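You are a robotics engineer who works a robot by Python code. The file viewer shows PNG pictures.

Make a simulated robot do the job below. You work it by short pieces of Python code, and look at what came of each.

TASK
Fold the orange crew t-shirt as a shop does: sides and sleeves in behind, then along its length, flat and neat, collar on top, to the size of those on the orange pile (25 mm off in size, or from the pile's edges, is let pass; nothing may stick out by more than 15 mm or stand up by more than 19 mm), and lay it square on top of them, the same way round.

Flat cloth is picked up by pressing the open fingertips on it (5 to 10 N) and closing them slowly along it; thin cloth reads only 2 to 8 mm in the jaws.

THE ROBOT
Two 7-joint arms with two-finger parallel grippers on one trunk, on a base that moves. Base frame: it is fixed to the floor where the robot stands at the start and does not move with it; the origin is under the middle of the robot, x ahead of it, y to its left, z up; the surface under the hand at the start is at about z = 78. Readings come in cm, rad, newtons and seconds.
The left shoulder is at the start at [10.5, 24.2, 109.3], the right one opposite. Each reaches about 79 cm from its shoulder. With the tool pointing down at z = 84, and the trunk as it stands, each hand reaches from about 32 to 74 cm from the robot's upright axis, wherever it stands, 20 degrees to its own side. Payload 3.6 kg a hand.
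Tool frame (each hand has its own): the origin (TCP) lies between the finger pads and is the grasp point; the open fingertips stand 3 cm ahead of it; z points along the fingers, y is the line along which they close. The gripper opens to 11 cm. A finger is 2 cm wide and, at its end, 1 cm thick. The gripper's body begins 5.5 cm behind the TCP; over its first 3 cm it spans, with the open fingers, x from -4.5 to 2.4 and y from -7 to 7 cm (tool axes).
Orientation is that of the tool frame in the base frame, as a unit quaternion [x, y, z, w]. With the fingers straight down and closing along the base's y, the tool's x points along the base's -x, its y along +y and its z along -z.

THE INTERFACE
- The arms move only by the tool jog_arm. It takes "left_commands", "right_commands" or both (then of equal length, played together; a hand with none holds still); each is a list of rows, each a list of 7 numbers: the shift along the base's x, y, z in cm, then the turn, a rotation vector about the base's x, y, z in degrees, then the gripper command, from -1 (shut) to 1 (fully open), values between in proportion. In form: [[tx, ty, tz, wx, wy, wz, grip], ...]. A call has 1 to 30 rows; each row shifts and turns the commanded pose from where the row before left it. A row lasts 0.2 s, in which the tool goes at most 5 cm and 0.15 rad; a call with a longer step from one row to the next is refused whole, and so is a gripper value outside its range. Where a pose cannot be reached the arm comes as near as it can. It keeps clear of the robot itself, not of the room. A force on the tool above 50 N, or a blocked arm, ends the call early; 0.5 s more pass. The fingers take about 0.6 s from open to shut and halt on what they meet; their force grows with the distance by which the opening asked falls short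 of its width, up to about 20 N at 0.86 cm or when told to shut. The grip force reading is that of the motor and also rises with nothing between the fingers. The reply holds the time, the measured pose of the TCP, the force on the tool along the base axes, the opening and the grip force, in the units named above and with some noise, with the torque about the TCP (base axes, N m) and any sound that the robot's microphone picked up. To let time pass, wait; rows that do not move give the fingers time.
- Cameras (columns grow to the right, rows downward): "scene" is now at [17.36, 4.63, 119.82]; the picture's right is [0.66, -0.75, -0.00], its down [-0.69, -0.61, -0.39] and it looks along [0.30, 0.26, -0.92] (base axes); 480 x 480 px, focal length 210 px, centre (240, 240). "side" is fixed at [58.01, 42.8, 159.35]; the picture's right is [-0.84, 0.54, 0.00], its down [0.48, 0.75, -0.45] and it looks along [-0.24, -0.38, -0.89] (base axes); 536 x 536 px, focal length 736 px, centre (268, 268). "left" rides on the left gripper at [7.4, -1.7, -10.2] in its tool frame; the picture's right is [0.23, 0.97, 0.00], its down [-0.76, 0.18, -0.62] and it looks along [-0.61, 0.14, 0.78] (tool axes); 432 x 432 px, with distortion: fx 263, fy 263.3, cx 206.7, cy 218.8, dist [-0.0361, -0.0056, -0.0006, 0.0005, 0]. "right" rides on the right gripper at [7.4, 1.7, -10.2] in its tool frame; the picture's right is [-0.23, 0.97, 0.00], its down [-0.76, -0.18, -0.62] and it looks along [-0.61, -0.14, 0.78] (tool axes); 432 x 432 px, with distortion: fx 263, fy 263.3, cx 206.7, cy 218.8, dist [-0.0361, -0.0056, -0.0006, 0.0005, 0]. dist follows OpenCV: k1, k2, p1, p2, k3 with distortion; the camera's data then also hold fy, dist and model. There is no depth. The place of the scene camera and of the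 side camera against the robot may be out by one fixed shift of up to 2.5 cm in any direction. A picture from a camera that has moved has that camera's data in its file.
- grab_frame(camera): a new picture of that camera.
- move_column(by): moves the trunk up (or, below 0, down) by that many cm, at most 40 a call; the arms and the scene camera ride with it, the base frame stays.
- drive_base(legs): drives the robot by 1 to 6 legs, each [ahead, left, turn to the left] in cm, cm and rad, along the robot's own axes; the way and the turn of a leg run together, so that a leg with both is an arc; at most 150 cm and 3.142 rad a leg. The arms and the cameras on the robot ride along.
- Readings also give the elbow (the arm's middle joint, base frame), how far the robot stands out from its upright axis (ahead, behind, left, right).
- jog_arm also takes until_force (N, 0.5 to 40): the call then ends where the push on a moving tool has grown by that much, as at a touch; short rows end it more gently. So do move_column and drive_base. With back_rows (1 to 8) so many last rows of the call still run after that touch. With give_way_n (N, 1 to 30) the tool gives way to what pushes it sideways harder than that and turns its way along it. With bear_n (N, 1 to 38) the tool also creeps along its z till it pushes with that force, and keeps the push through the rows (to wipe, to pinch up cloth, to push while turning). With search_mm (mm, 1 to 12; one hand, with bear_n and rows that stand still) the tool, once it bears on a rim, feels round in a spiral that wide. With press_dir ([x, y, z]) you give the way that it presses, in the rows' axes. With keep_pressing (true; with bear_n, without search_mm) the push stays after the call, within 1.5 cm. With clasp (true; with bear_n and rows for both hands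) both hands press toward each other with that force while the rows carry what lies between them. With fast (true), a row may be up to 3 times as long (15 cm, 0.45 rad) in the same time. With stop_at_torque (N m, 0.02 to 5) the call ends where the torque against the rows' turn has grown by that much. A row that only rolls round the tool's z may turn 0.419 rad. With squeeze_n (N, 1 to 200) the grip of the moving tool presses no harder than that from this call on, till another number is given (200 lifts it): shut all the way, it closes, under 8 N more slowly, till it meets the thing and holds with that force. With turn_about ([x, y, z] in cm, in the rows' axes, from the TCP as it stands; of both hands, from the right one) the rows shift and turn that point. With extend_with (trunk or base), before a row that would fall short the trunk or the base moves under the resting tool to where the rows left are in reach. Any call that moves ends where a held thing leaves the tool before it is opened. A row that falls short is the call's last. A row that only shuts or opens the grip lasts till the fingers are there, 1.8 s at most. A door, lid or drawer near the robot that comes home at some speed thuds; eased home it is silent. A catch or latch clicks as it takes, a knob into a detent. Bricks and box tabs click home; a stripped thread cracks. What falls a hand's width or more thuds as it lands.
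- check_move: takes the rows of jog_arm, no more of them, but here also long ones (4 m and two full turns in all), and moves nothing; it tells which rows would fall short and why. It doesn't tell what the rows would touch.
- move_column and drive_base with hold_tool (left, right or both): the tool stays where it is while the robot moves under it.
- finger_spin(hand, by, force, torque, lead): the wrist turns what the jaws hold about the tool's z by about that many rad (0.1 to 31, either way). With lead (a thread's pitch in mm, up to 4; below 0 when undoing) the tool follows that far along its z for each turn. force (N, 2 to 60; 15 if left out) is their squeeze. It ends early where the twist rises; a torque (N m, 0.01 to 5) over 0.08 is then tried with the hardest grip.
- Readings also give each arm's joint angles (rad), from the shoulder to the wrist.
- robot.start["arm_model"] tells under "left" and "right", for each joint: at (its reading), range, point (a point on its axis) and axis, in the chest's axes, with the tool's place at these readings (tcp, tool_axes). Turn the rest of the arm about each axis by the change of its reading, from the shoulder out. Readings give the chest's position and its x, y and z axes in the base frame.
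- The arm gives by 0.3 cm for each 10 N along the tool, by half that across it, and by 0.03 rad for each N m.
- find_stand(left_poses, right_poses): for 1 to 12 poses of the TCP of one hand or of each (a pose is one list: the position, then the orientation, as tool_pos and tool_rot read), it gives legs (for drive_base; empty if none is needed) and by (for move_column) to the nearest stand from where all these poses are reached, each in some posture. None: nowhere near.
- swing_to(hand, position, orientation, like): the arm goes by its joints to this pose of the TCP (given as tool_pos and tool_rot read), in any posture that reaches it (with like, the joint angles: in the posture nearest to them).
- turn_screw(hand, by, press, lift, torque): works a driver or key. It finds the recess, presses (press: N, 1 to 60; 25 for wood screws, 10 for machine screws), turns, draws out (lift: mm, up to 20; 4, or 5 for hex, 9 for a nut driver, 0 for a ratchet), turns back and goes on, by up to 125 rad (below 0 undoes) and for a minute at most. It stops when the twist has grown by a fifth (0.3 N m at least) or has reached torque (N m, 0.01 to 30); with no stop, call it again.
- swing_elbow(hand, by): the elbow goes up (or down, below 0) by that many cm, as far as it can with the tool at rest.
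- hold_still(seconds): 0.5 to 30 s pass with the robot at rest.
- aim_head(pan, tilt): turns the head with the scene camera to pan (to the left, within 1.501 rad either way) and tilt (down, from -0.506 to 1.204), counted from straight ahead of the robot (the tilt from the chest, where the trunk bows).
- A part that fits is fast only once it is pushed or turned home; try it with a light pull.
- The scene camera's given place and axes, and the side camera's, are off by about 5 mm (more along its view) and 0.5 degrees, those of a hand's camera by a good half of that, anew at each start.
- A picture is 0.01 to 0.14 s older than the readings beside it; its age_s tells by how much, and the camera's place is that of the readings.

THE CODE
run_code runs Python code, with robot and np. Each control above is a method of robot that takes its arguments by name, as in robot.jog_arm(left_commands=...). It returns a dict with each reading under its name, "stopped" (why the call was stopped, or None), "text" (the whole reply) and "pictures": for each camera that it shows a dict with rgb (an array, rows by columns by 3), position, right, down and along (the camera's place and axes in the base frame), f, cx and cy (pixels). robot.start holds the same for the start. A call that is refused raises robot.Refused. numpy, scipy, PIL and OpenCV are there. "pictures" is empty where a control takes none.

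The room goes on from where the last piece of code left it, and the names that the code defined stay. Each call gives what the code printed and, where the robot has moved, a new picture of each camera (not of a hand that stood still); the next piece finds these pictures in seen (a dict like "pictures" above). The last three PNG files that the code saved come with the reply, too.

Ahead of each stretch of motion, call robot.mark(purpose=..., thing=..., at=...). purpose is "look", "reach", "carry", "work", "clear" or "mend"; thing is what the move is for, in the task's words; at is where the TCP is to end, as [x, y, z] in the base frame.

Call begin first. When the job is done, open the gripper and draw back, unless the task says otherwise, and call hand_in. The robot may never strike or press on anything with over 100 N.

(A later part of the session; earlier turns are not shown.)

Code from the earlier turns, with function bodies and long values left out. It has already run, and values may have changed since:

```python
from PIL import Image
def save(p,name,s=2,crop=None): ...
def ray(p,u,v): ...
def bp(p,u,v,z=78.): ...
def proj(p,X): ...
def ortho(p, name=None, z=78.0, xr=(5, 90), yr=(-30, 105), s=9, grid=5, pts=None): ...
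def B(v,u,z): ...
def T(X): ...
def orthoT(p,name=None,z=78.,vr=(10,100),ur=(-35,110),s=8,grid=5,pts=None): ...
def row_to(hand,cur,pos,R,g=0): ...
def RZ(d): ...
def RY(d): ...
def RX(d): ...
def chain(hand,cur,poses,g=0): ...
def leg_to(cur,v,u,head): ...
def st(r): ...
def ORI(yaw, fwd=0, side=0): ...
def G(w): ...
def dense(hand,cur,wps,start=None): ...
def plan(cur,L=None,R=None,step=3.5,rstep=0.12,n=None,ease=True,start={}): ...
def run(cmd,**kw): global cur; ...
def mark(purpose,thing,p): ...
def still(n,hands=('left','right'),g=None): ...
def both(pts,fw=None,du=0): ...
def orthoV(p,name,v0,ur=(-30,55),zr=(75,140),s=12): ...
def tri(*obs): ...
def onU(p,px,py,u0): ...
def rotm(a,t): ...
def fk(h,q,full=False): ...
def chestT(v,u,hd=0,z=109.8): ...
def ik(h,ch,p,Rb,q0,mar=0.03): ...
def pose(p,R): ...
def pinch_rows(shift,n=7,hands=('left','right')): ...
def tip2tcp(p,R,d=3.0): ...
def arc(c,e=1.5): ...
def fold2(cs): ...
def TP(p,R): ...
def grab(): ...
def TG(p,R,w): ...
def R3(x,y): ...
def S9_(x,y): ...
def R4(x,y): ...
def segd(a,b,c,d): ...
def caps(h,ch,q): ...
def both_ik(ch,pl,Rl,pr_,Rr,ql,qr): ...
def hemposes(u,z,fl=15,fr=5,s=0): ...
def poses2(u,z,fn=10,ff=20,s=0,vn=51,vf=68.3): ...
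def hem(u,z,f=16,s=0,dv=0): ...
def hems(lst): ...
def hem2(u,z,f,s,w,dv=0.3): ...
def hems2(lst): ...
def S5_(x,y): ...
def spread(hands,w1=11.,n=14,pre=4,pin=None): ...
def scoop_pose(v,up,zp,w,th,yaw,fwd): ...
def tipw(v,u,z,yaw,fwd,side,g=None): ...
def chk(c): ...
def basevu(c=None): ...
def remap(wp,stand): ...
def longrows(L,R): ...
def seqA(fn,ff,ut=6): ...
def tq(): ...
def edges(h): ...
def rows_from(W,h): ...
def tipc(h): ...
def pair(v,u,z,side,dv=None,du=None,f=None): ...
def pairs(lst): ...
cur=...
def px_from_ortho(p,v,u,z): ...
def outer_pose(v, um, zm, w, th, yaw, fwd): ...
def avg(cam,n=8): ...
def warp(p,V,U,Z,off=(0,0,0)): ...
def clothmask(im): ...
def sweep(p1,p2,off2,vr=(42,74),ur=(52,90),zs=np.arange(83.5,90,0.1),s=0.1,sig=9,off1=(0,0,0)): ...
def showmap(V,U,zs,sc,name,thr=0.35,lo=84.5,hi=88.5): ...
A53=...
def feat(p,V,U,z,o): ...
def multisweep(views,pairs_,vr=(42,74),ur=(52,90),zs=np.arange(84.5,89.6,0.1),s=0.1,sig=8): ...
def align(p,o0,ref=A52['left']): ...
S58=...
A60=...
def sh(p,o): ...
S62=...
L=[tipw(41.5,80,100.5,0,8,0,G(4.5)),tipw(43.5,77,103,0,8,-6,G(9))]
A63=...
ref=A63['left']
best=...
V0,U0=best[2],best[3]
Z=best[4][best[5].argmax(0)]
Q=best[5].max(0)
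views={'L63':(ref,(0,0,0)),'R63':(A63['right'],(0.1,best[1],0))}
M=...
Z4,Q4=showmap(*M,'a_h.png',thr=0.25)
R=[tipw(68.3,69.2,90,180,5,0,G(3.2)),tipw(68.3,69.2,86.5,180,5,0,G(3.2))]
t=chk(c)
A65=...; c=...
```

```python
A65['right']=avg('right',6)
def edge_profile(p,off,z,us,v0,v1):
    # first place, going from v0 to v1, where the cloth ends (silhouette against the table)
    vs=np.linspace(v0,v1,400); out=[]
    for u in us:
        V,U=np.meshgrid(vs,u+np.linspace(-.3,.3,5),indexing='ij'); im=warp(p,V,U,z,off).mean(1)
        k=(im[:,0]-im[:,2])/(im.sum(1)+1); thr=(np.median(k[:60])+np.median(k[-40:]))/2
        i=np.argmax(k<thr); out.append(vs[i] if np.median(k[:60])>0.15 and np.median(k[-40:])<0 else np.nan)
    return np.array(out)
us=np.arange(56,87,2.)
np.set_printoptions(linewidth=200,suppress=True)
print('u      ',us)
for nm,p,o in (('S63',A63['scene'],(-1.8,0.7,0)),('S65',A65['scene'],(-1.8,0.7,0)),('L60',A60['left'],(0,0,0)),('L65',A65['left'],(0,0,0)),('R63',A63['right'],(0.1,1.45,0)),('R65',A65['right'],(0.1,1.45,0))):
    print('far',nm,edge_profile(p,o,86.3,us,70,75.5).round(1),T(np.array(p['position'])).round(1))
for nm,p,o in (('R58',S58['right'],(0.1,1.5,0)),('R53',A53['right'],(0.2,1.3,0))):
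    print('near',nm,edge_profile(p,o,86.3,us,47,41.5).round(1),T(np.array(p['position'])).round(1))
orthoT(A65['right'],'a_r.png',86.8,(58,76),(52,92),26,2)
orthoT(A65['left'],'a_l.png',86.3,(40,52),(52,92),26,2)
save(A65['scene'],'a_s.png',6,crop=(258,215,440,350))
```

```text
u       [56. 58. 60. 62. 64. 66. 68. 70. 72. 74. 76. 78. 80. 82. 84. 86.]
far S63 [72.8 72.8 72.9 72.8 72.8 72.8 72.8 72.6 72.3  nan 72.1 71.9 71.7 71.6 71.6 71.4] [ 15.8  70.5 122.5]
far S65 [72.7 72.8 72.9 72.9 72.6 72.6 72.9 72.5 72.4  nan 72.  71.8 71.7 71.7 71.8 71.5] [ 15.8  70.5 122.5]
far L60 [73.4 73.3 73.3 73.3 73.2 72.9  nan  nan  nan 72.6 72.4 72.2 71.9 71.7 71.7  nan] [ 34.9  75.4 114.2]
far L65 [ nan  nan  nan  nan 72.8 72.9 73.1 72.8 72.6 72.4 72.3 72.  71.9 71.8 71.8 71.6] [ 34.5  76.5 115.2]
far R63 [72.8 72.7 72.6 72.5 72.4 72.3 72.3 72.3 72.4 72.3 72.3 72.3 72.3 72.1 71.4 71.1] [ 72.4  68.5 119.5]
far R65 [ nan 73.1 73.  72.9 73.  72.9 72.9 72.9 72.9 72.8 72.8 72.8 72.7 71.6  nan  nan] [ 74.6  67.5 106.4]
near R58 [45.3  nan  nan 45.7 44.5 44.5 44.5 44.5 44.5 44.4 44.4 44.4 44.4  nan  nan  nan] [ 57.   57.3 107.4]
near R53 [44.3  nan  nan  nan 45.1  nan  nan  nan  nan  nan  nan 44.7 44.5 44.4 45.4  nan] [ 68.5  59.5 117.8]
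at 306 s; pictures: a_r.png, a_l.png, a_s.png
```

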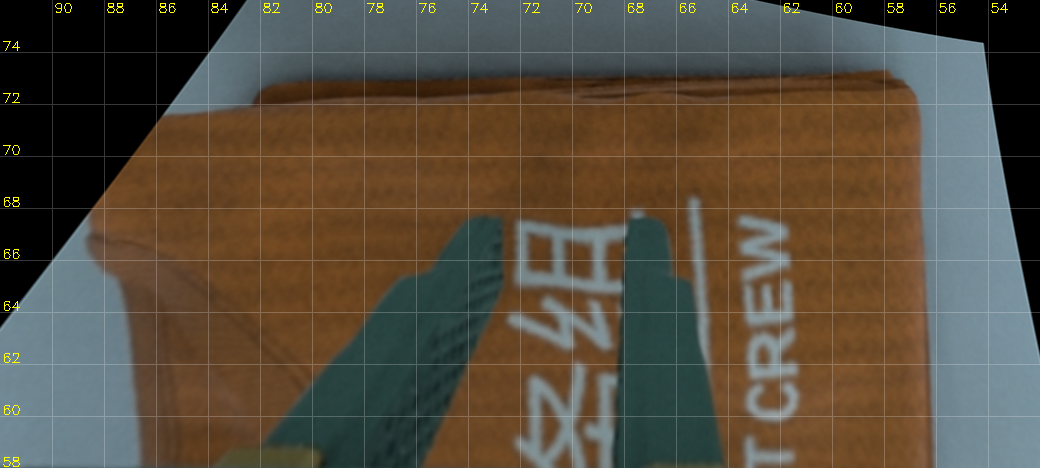

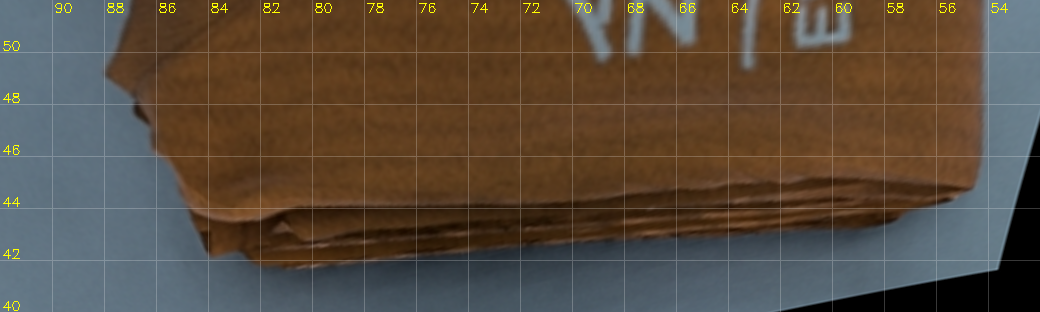

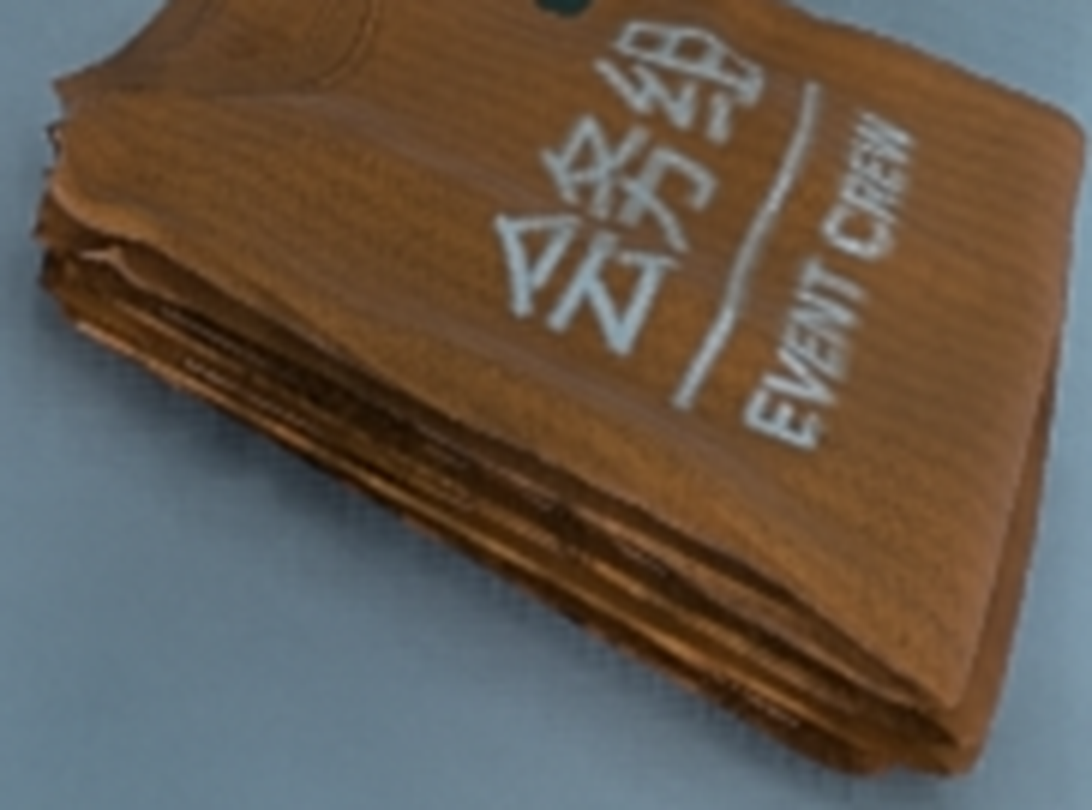

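```python
orthoT(S58['right'],'t0.png',85.0,(42,66),(50,60),36,1); orthoT(S58['right'],'t1.png',83.0,(42,66),(50,60),36,1)
a=np.hstack([np.array(Image.open('t%d.png'%i)) for i in range(2)]); Image.fromarray(np.clip(a*1.5,0,255).astype(np.uint8)).save('a_r.png')
orthoT(S58['scene'],'t0.png',85.0,(40,76),(50,60),24,1); orthoT(A65['scene'],'t1.png',85.0,(40,76),(50,60),24,1); orthoT(A65['scene'],'t2.png',83.0,(40,76),(50,60),24,1)
a=np.hstack([np.array(Image.open('t%d.png'%i)) for i in range(3)]); Image.fromarray(a).save('a_s.png')
orthoT(A60['right'],'t0.png',85.0,(46,76),(50,60),28,1); orthoT(A60['right'],'t1.png',83.0,(46,76),(50,60),28,1)
a=np.hstack([np.array(Image.open('t%d.png'%i)) for i in range(2)]); Image.fromarray(np.clip(a*1.5,0,255).astype(np.uint8)).save('a_r2.png')
for f in ('a_r.png','a_s.png','a_r2.png'): Image.open(f).copy().save('z'+f)
```

```text
at 306 s; pictures: za_r.png, za_s.png, za_r2.png
```

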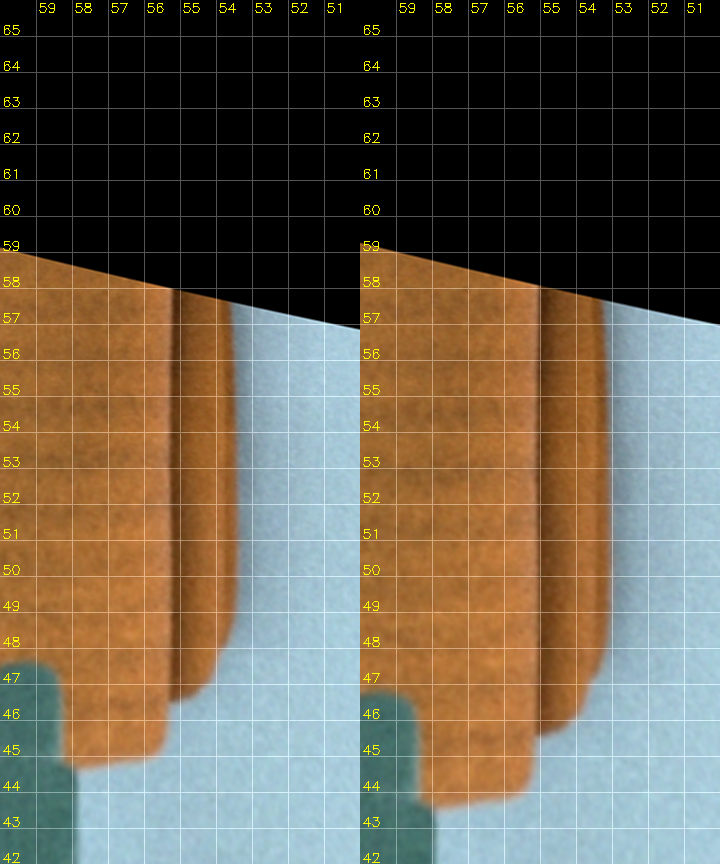

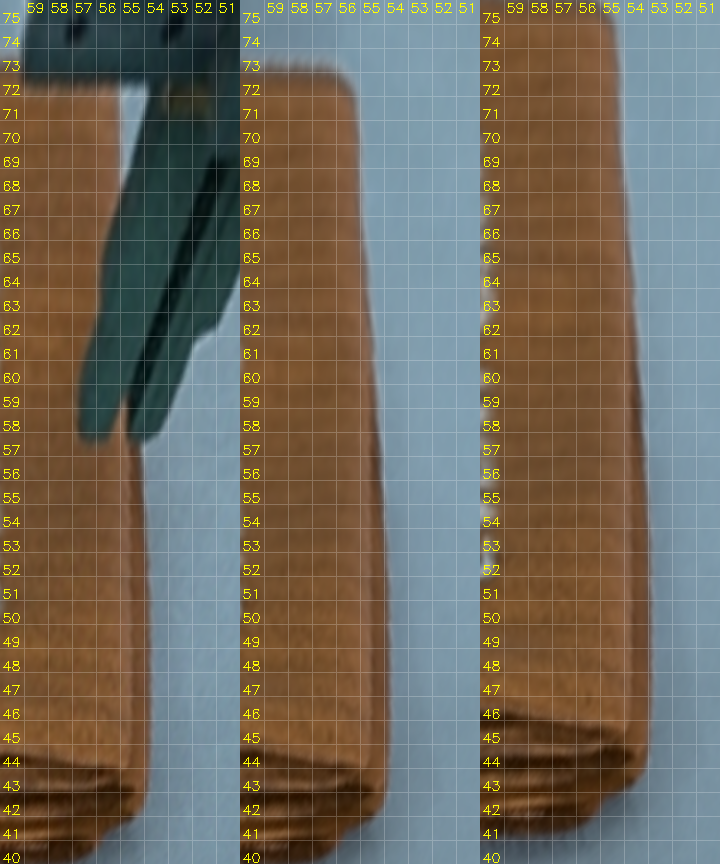

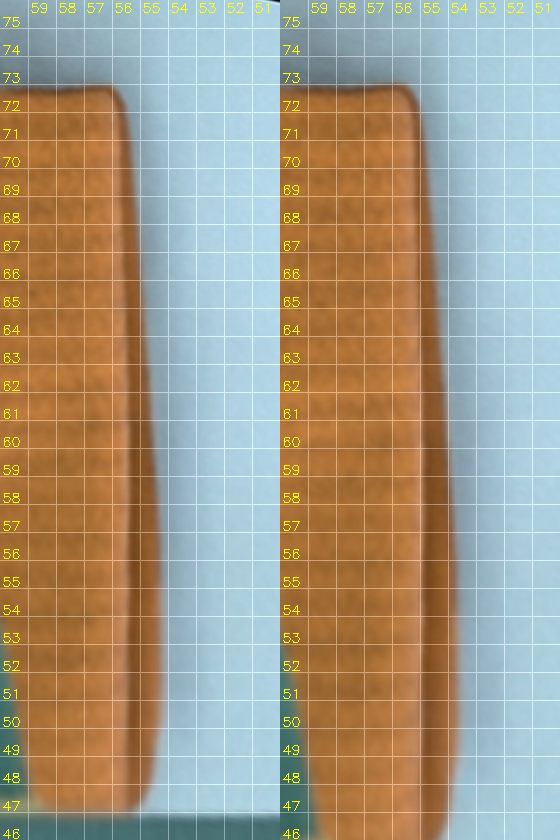

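```python
mark('clear','orange t-shirt on the pile',(60,56,107))
c=plan(cur,R=[tipw(66.5,67,98.5,180,6,0,G(6)),tipw(60.5,56,104,180,6,0,G(9))],step=3); t=chk(c); print(t)
if t.startswith('every'): run(c)
A66={k:avg(k,6) for k in ('left','right','scene')}
save(A66['scene'],'a_s.png',5,crop=(255,170,455,360)); save(A66['left'],'a_left.png',2.4); save(A66['right'],'a_right.png',2.4)
```

```text
every row is in reach
t 308.4 stopped None base vu [-1.1 56.6] head 39.3 chest [  5.6  62.  109.8] travel [-21.2, 55.2]
  left [ 43.13  77.34 105.9 ] F [-0.2 -0.1  0.1] w 8.82 gf 0.0 q [ 2.1  -0.09 -1.42  1.3   2.43 -1.95  1.39] elb [ 18.  96. 118.]
  right [ 60.13  55.98 106.99] F [ 0.1 -0.   0.5] w 9.08 gf 0.2 q [ 2.57  1.21 -1.96  1.85  2.61 -2.24 -1.04] elb [ 49.  30. 118.]
at 308 s; pictures: scene, right, side, a_s.png, a_left.png, a_right.png
```

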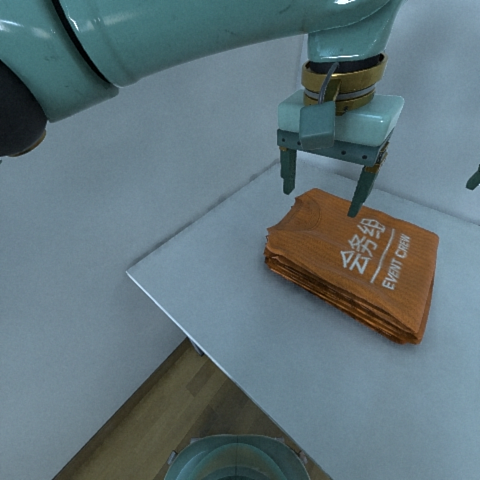

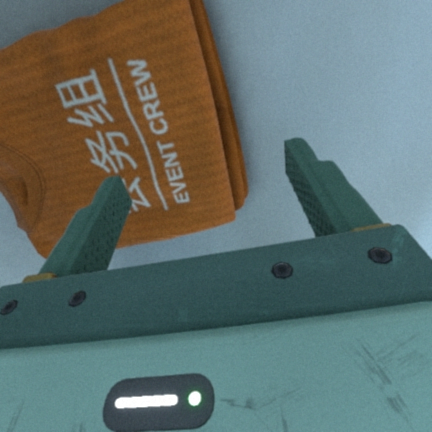

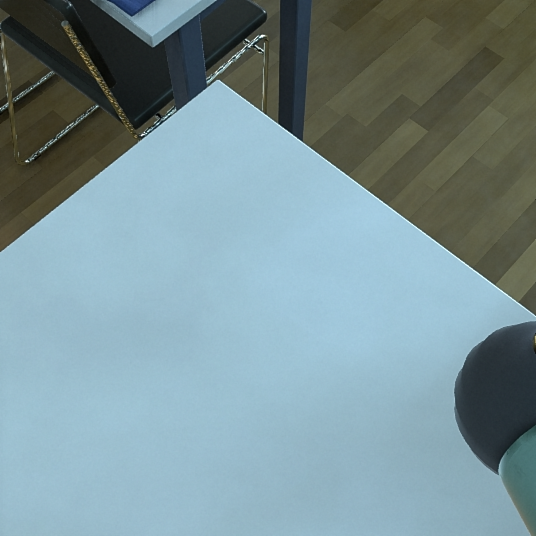

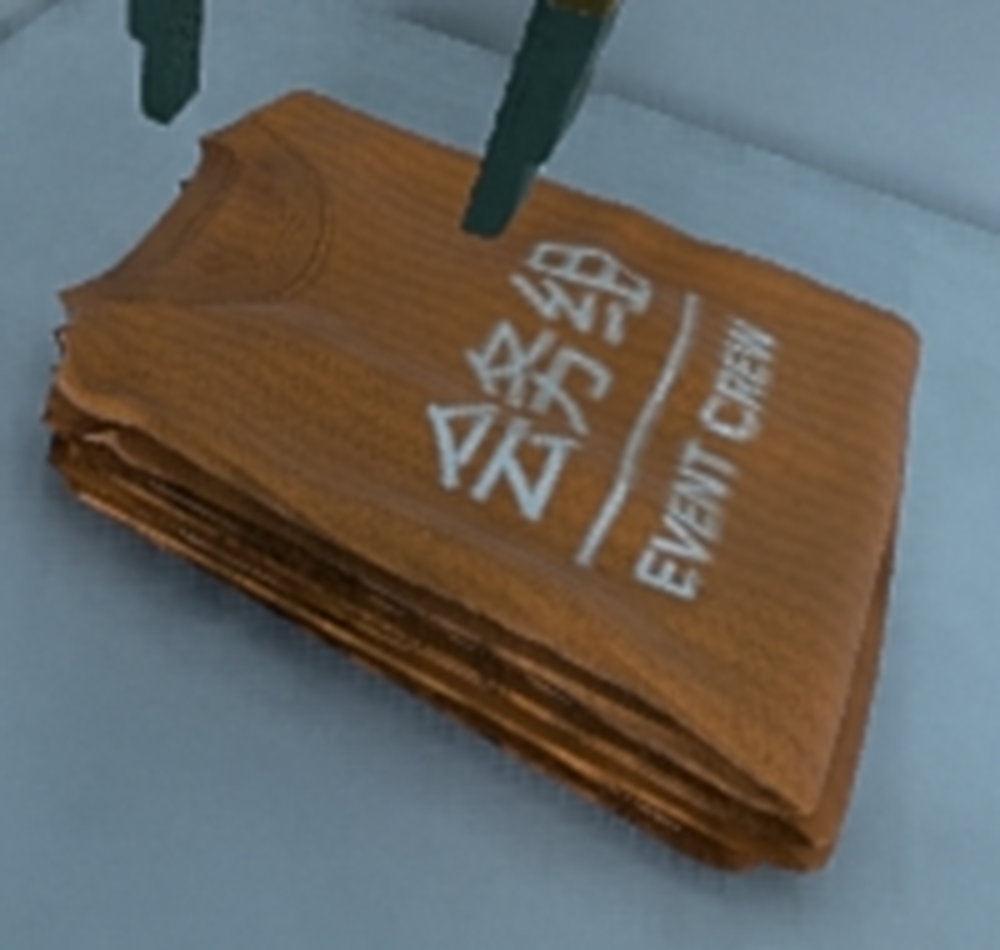

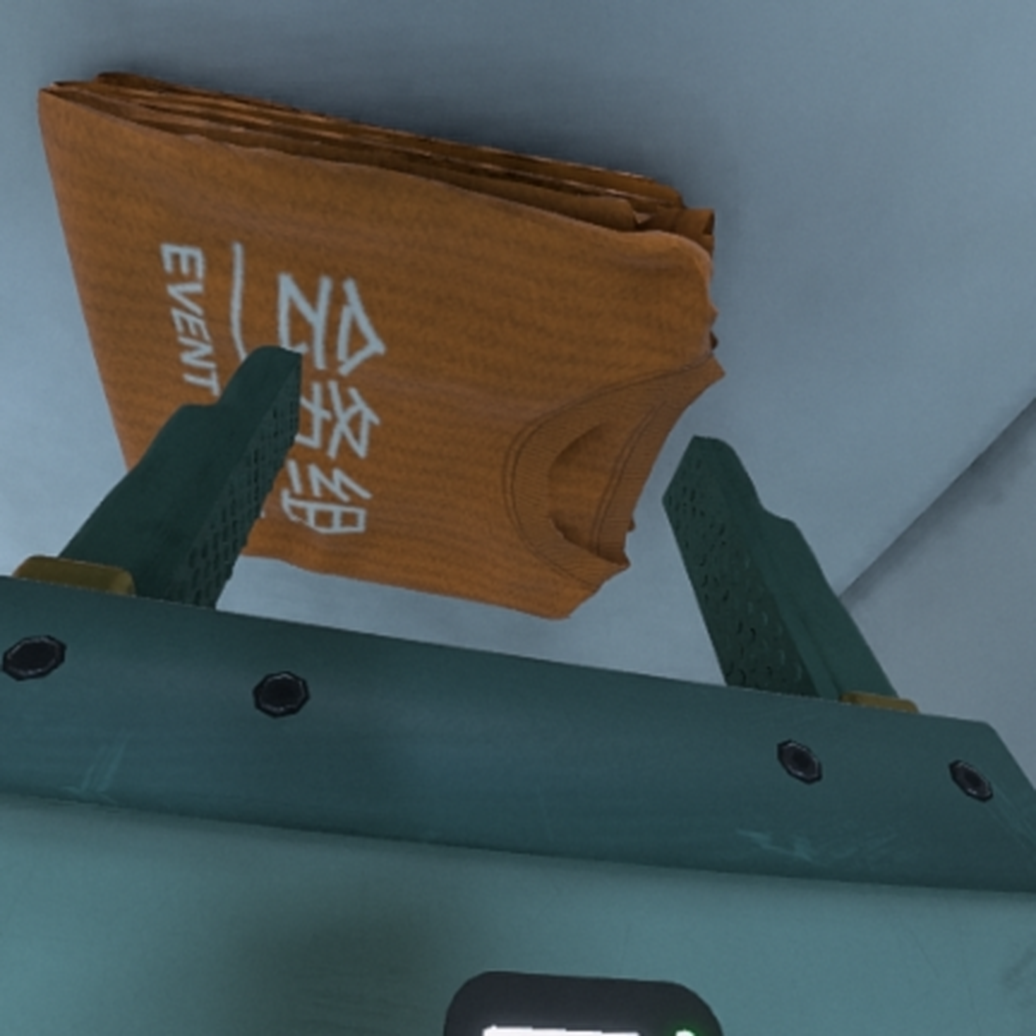

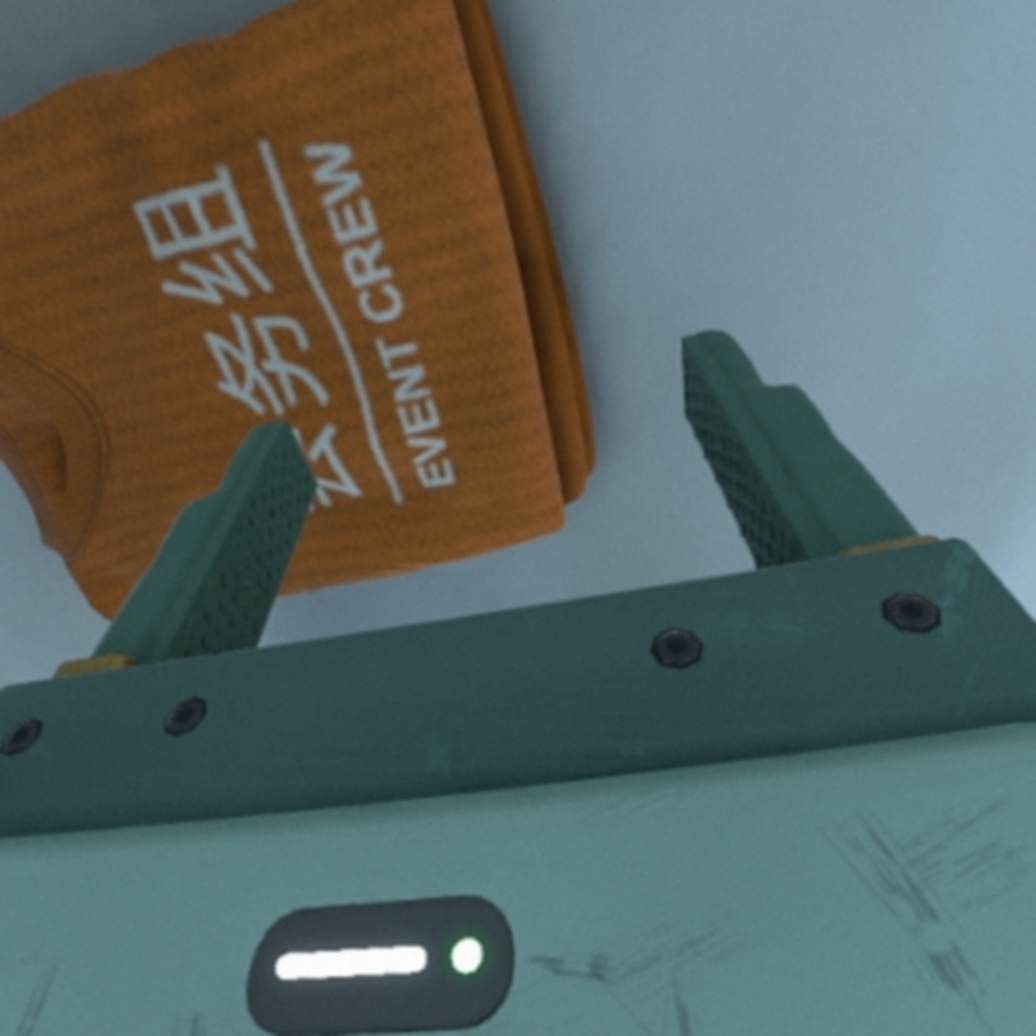

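Request:
hand_in()

```text
Handed in.
```

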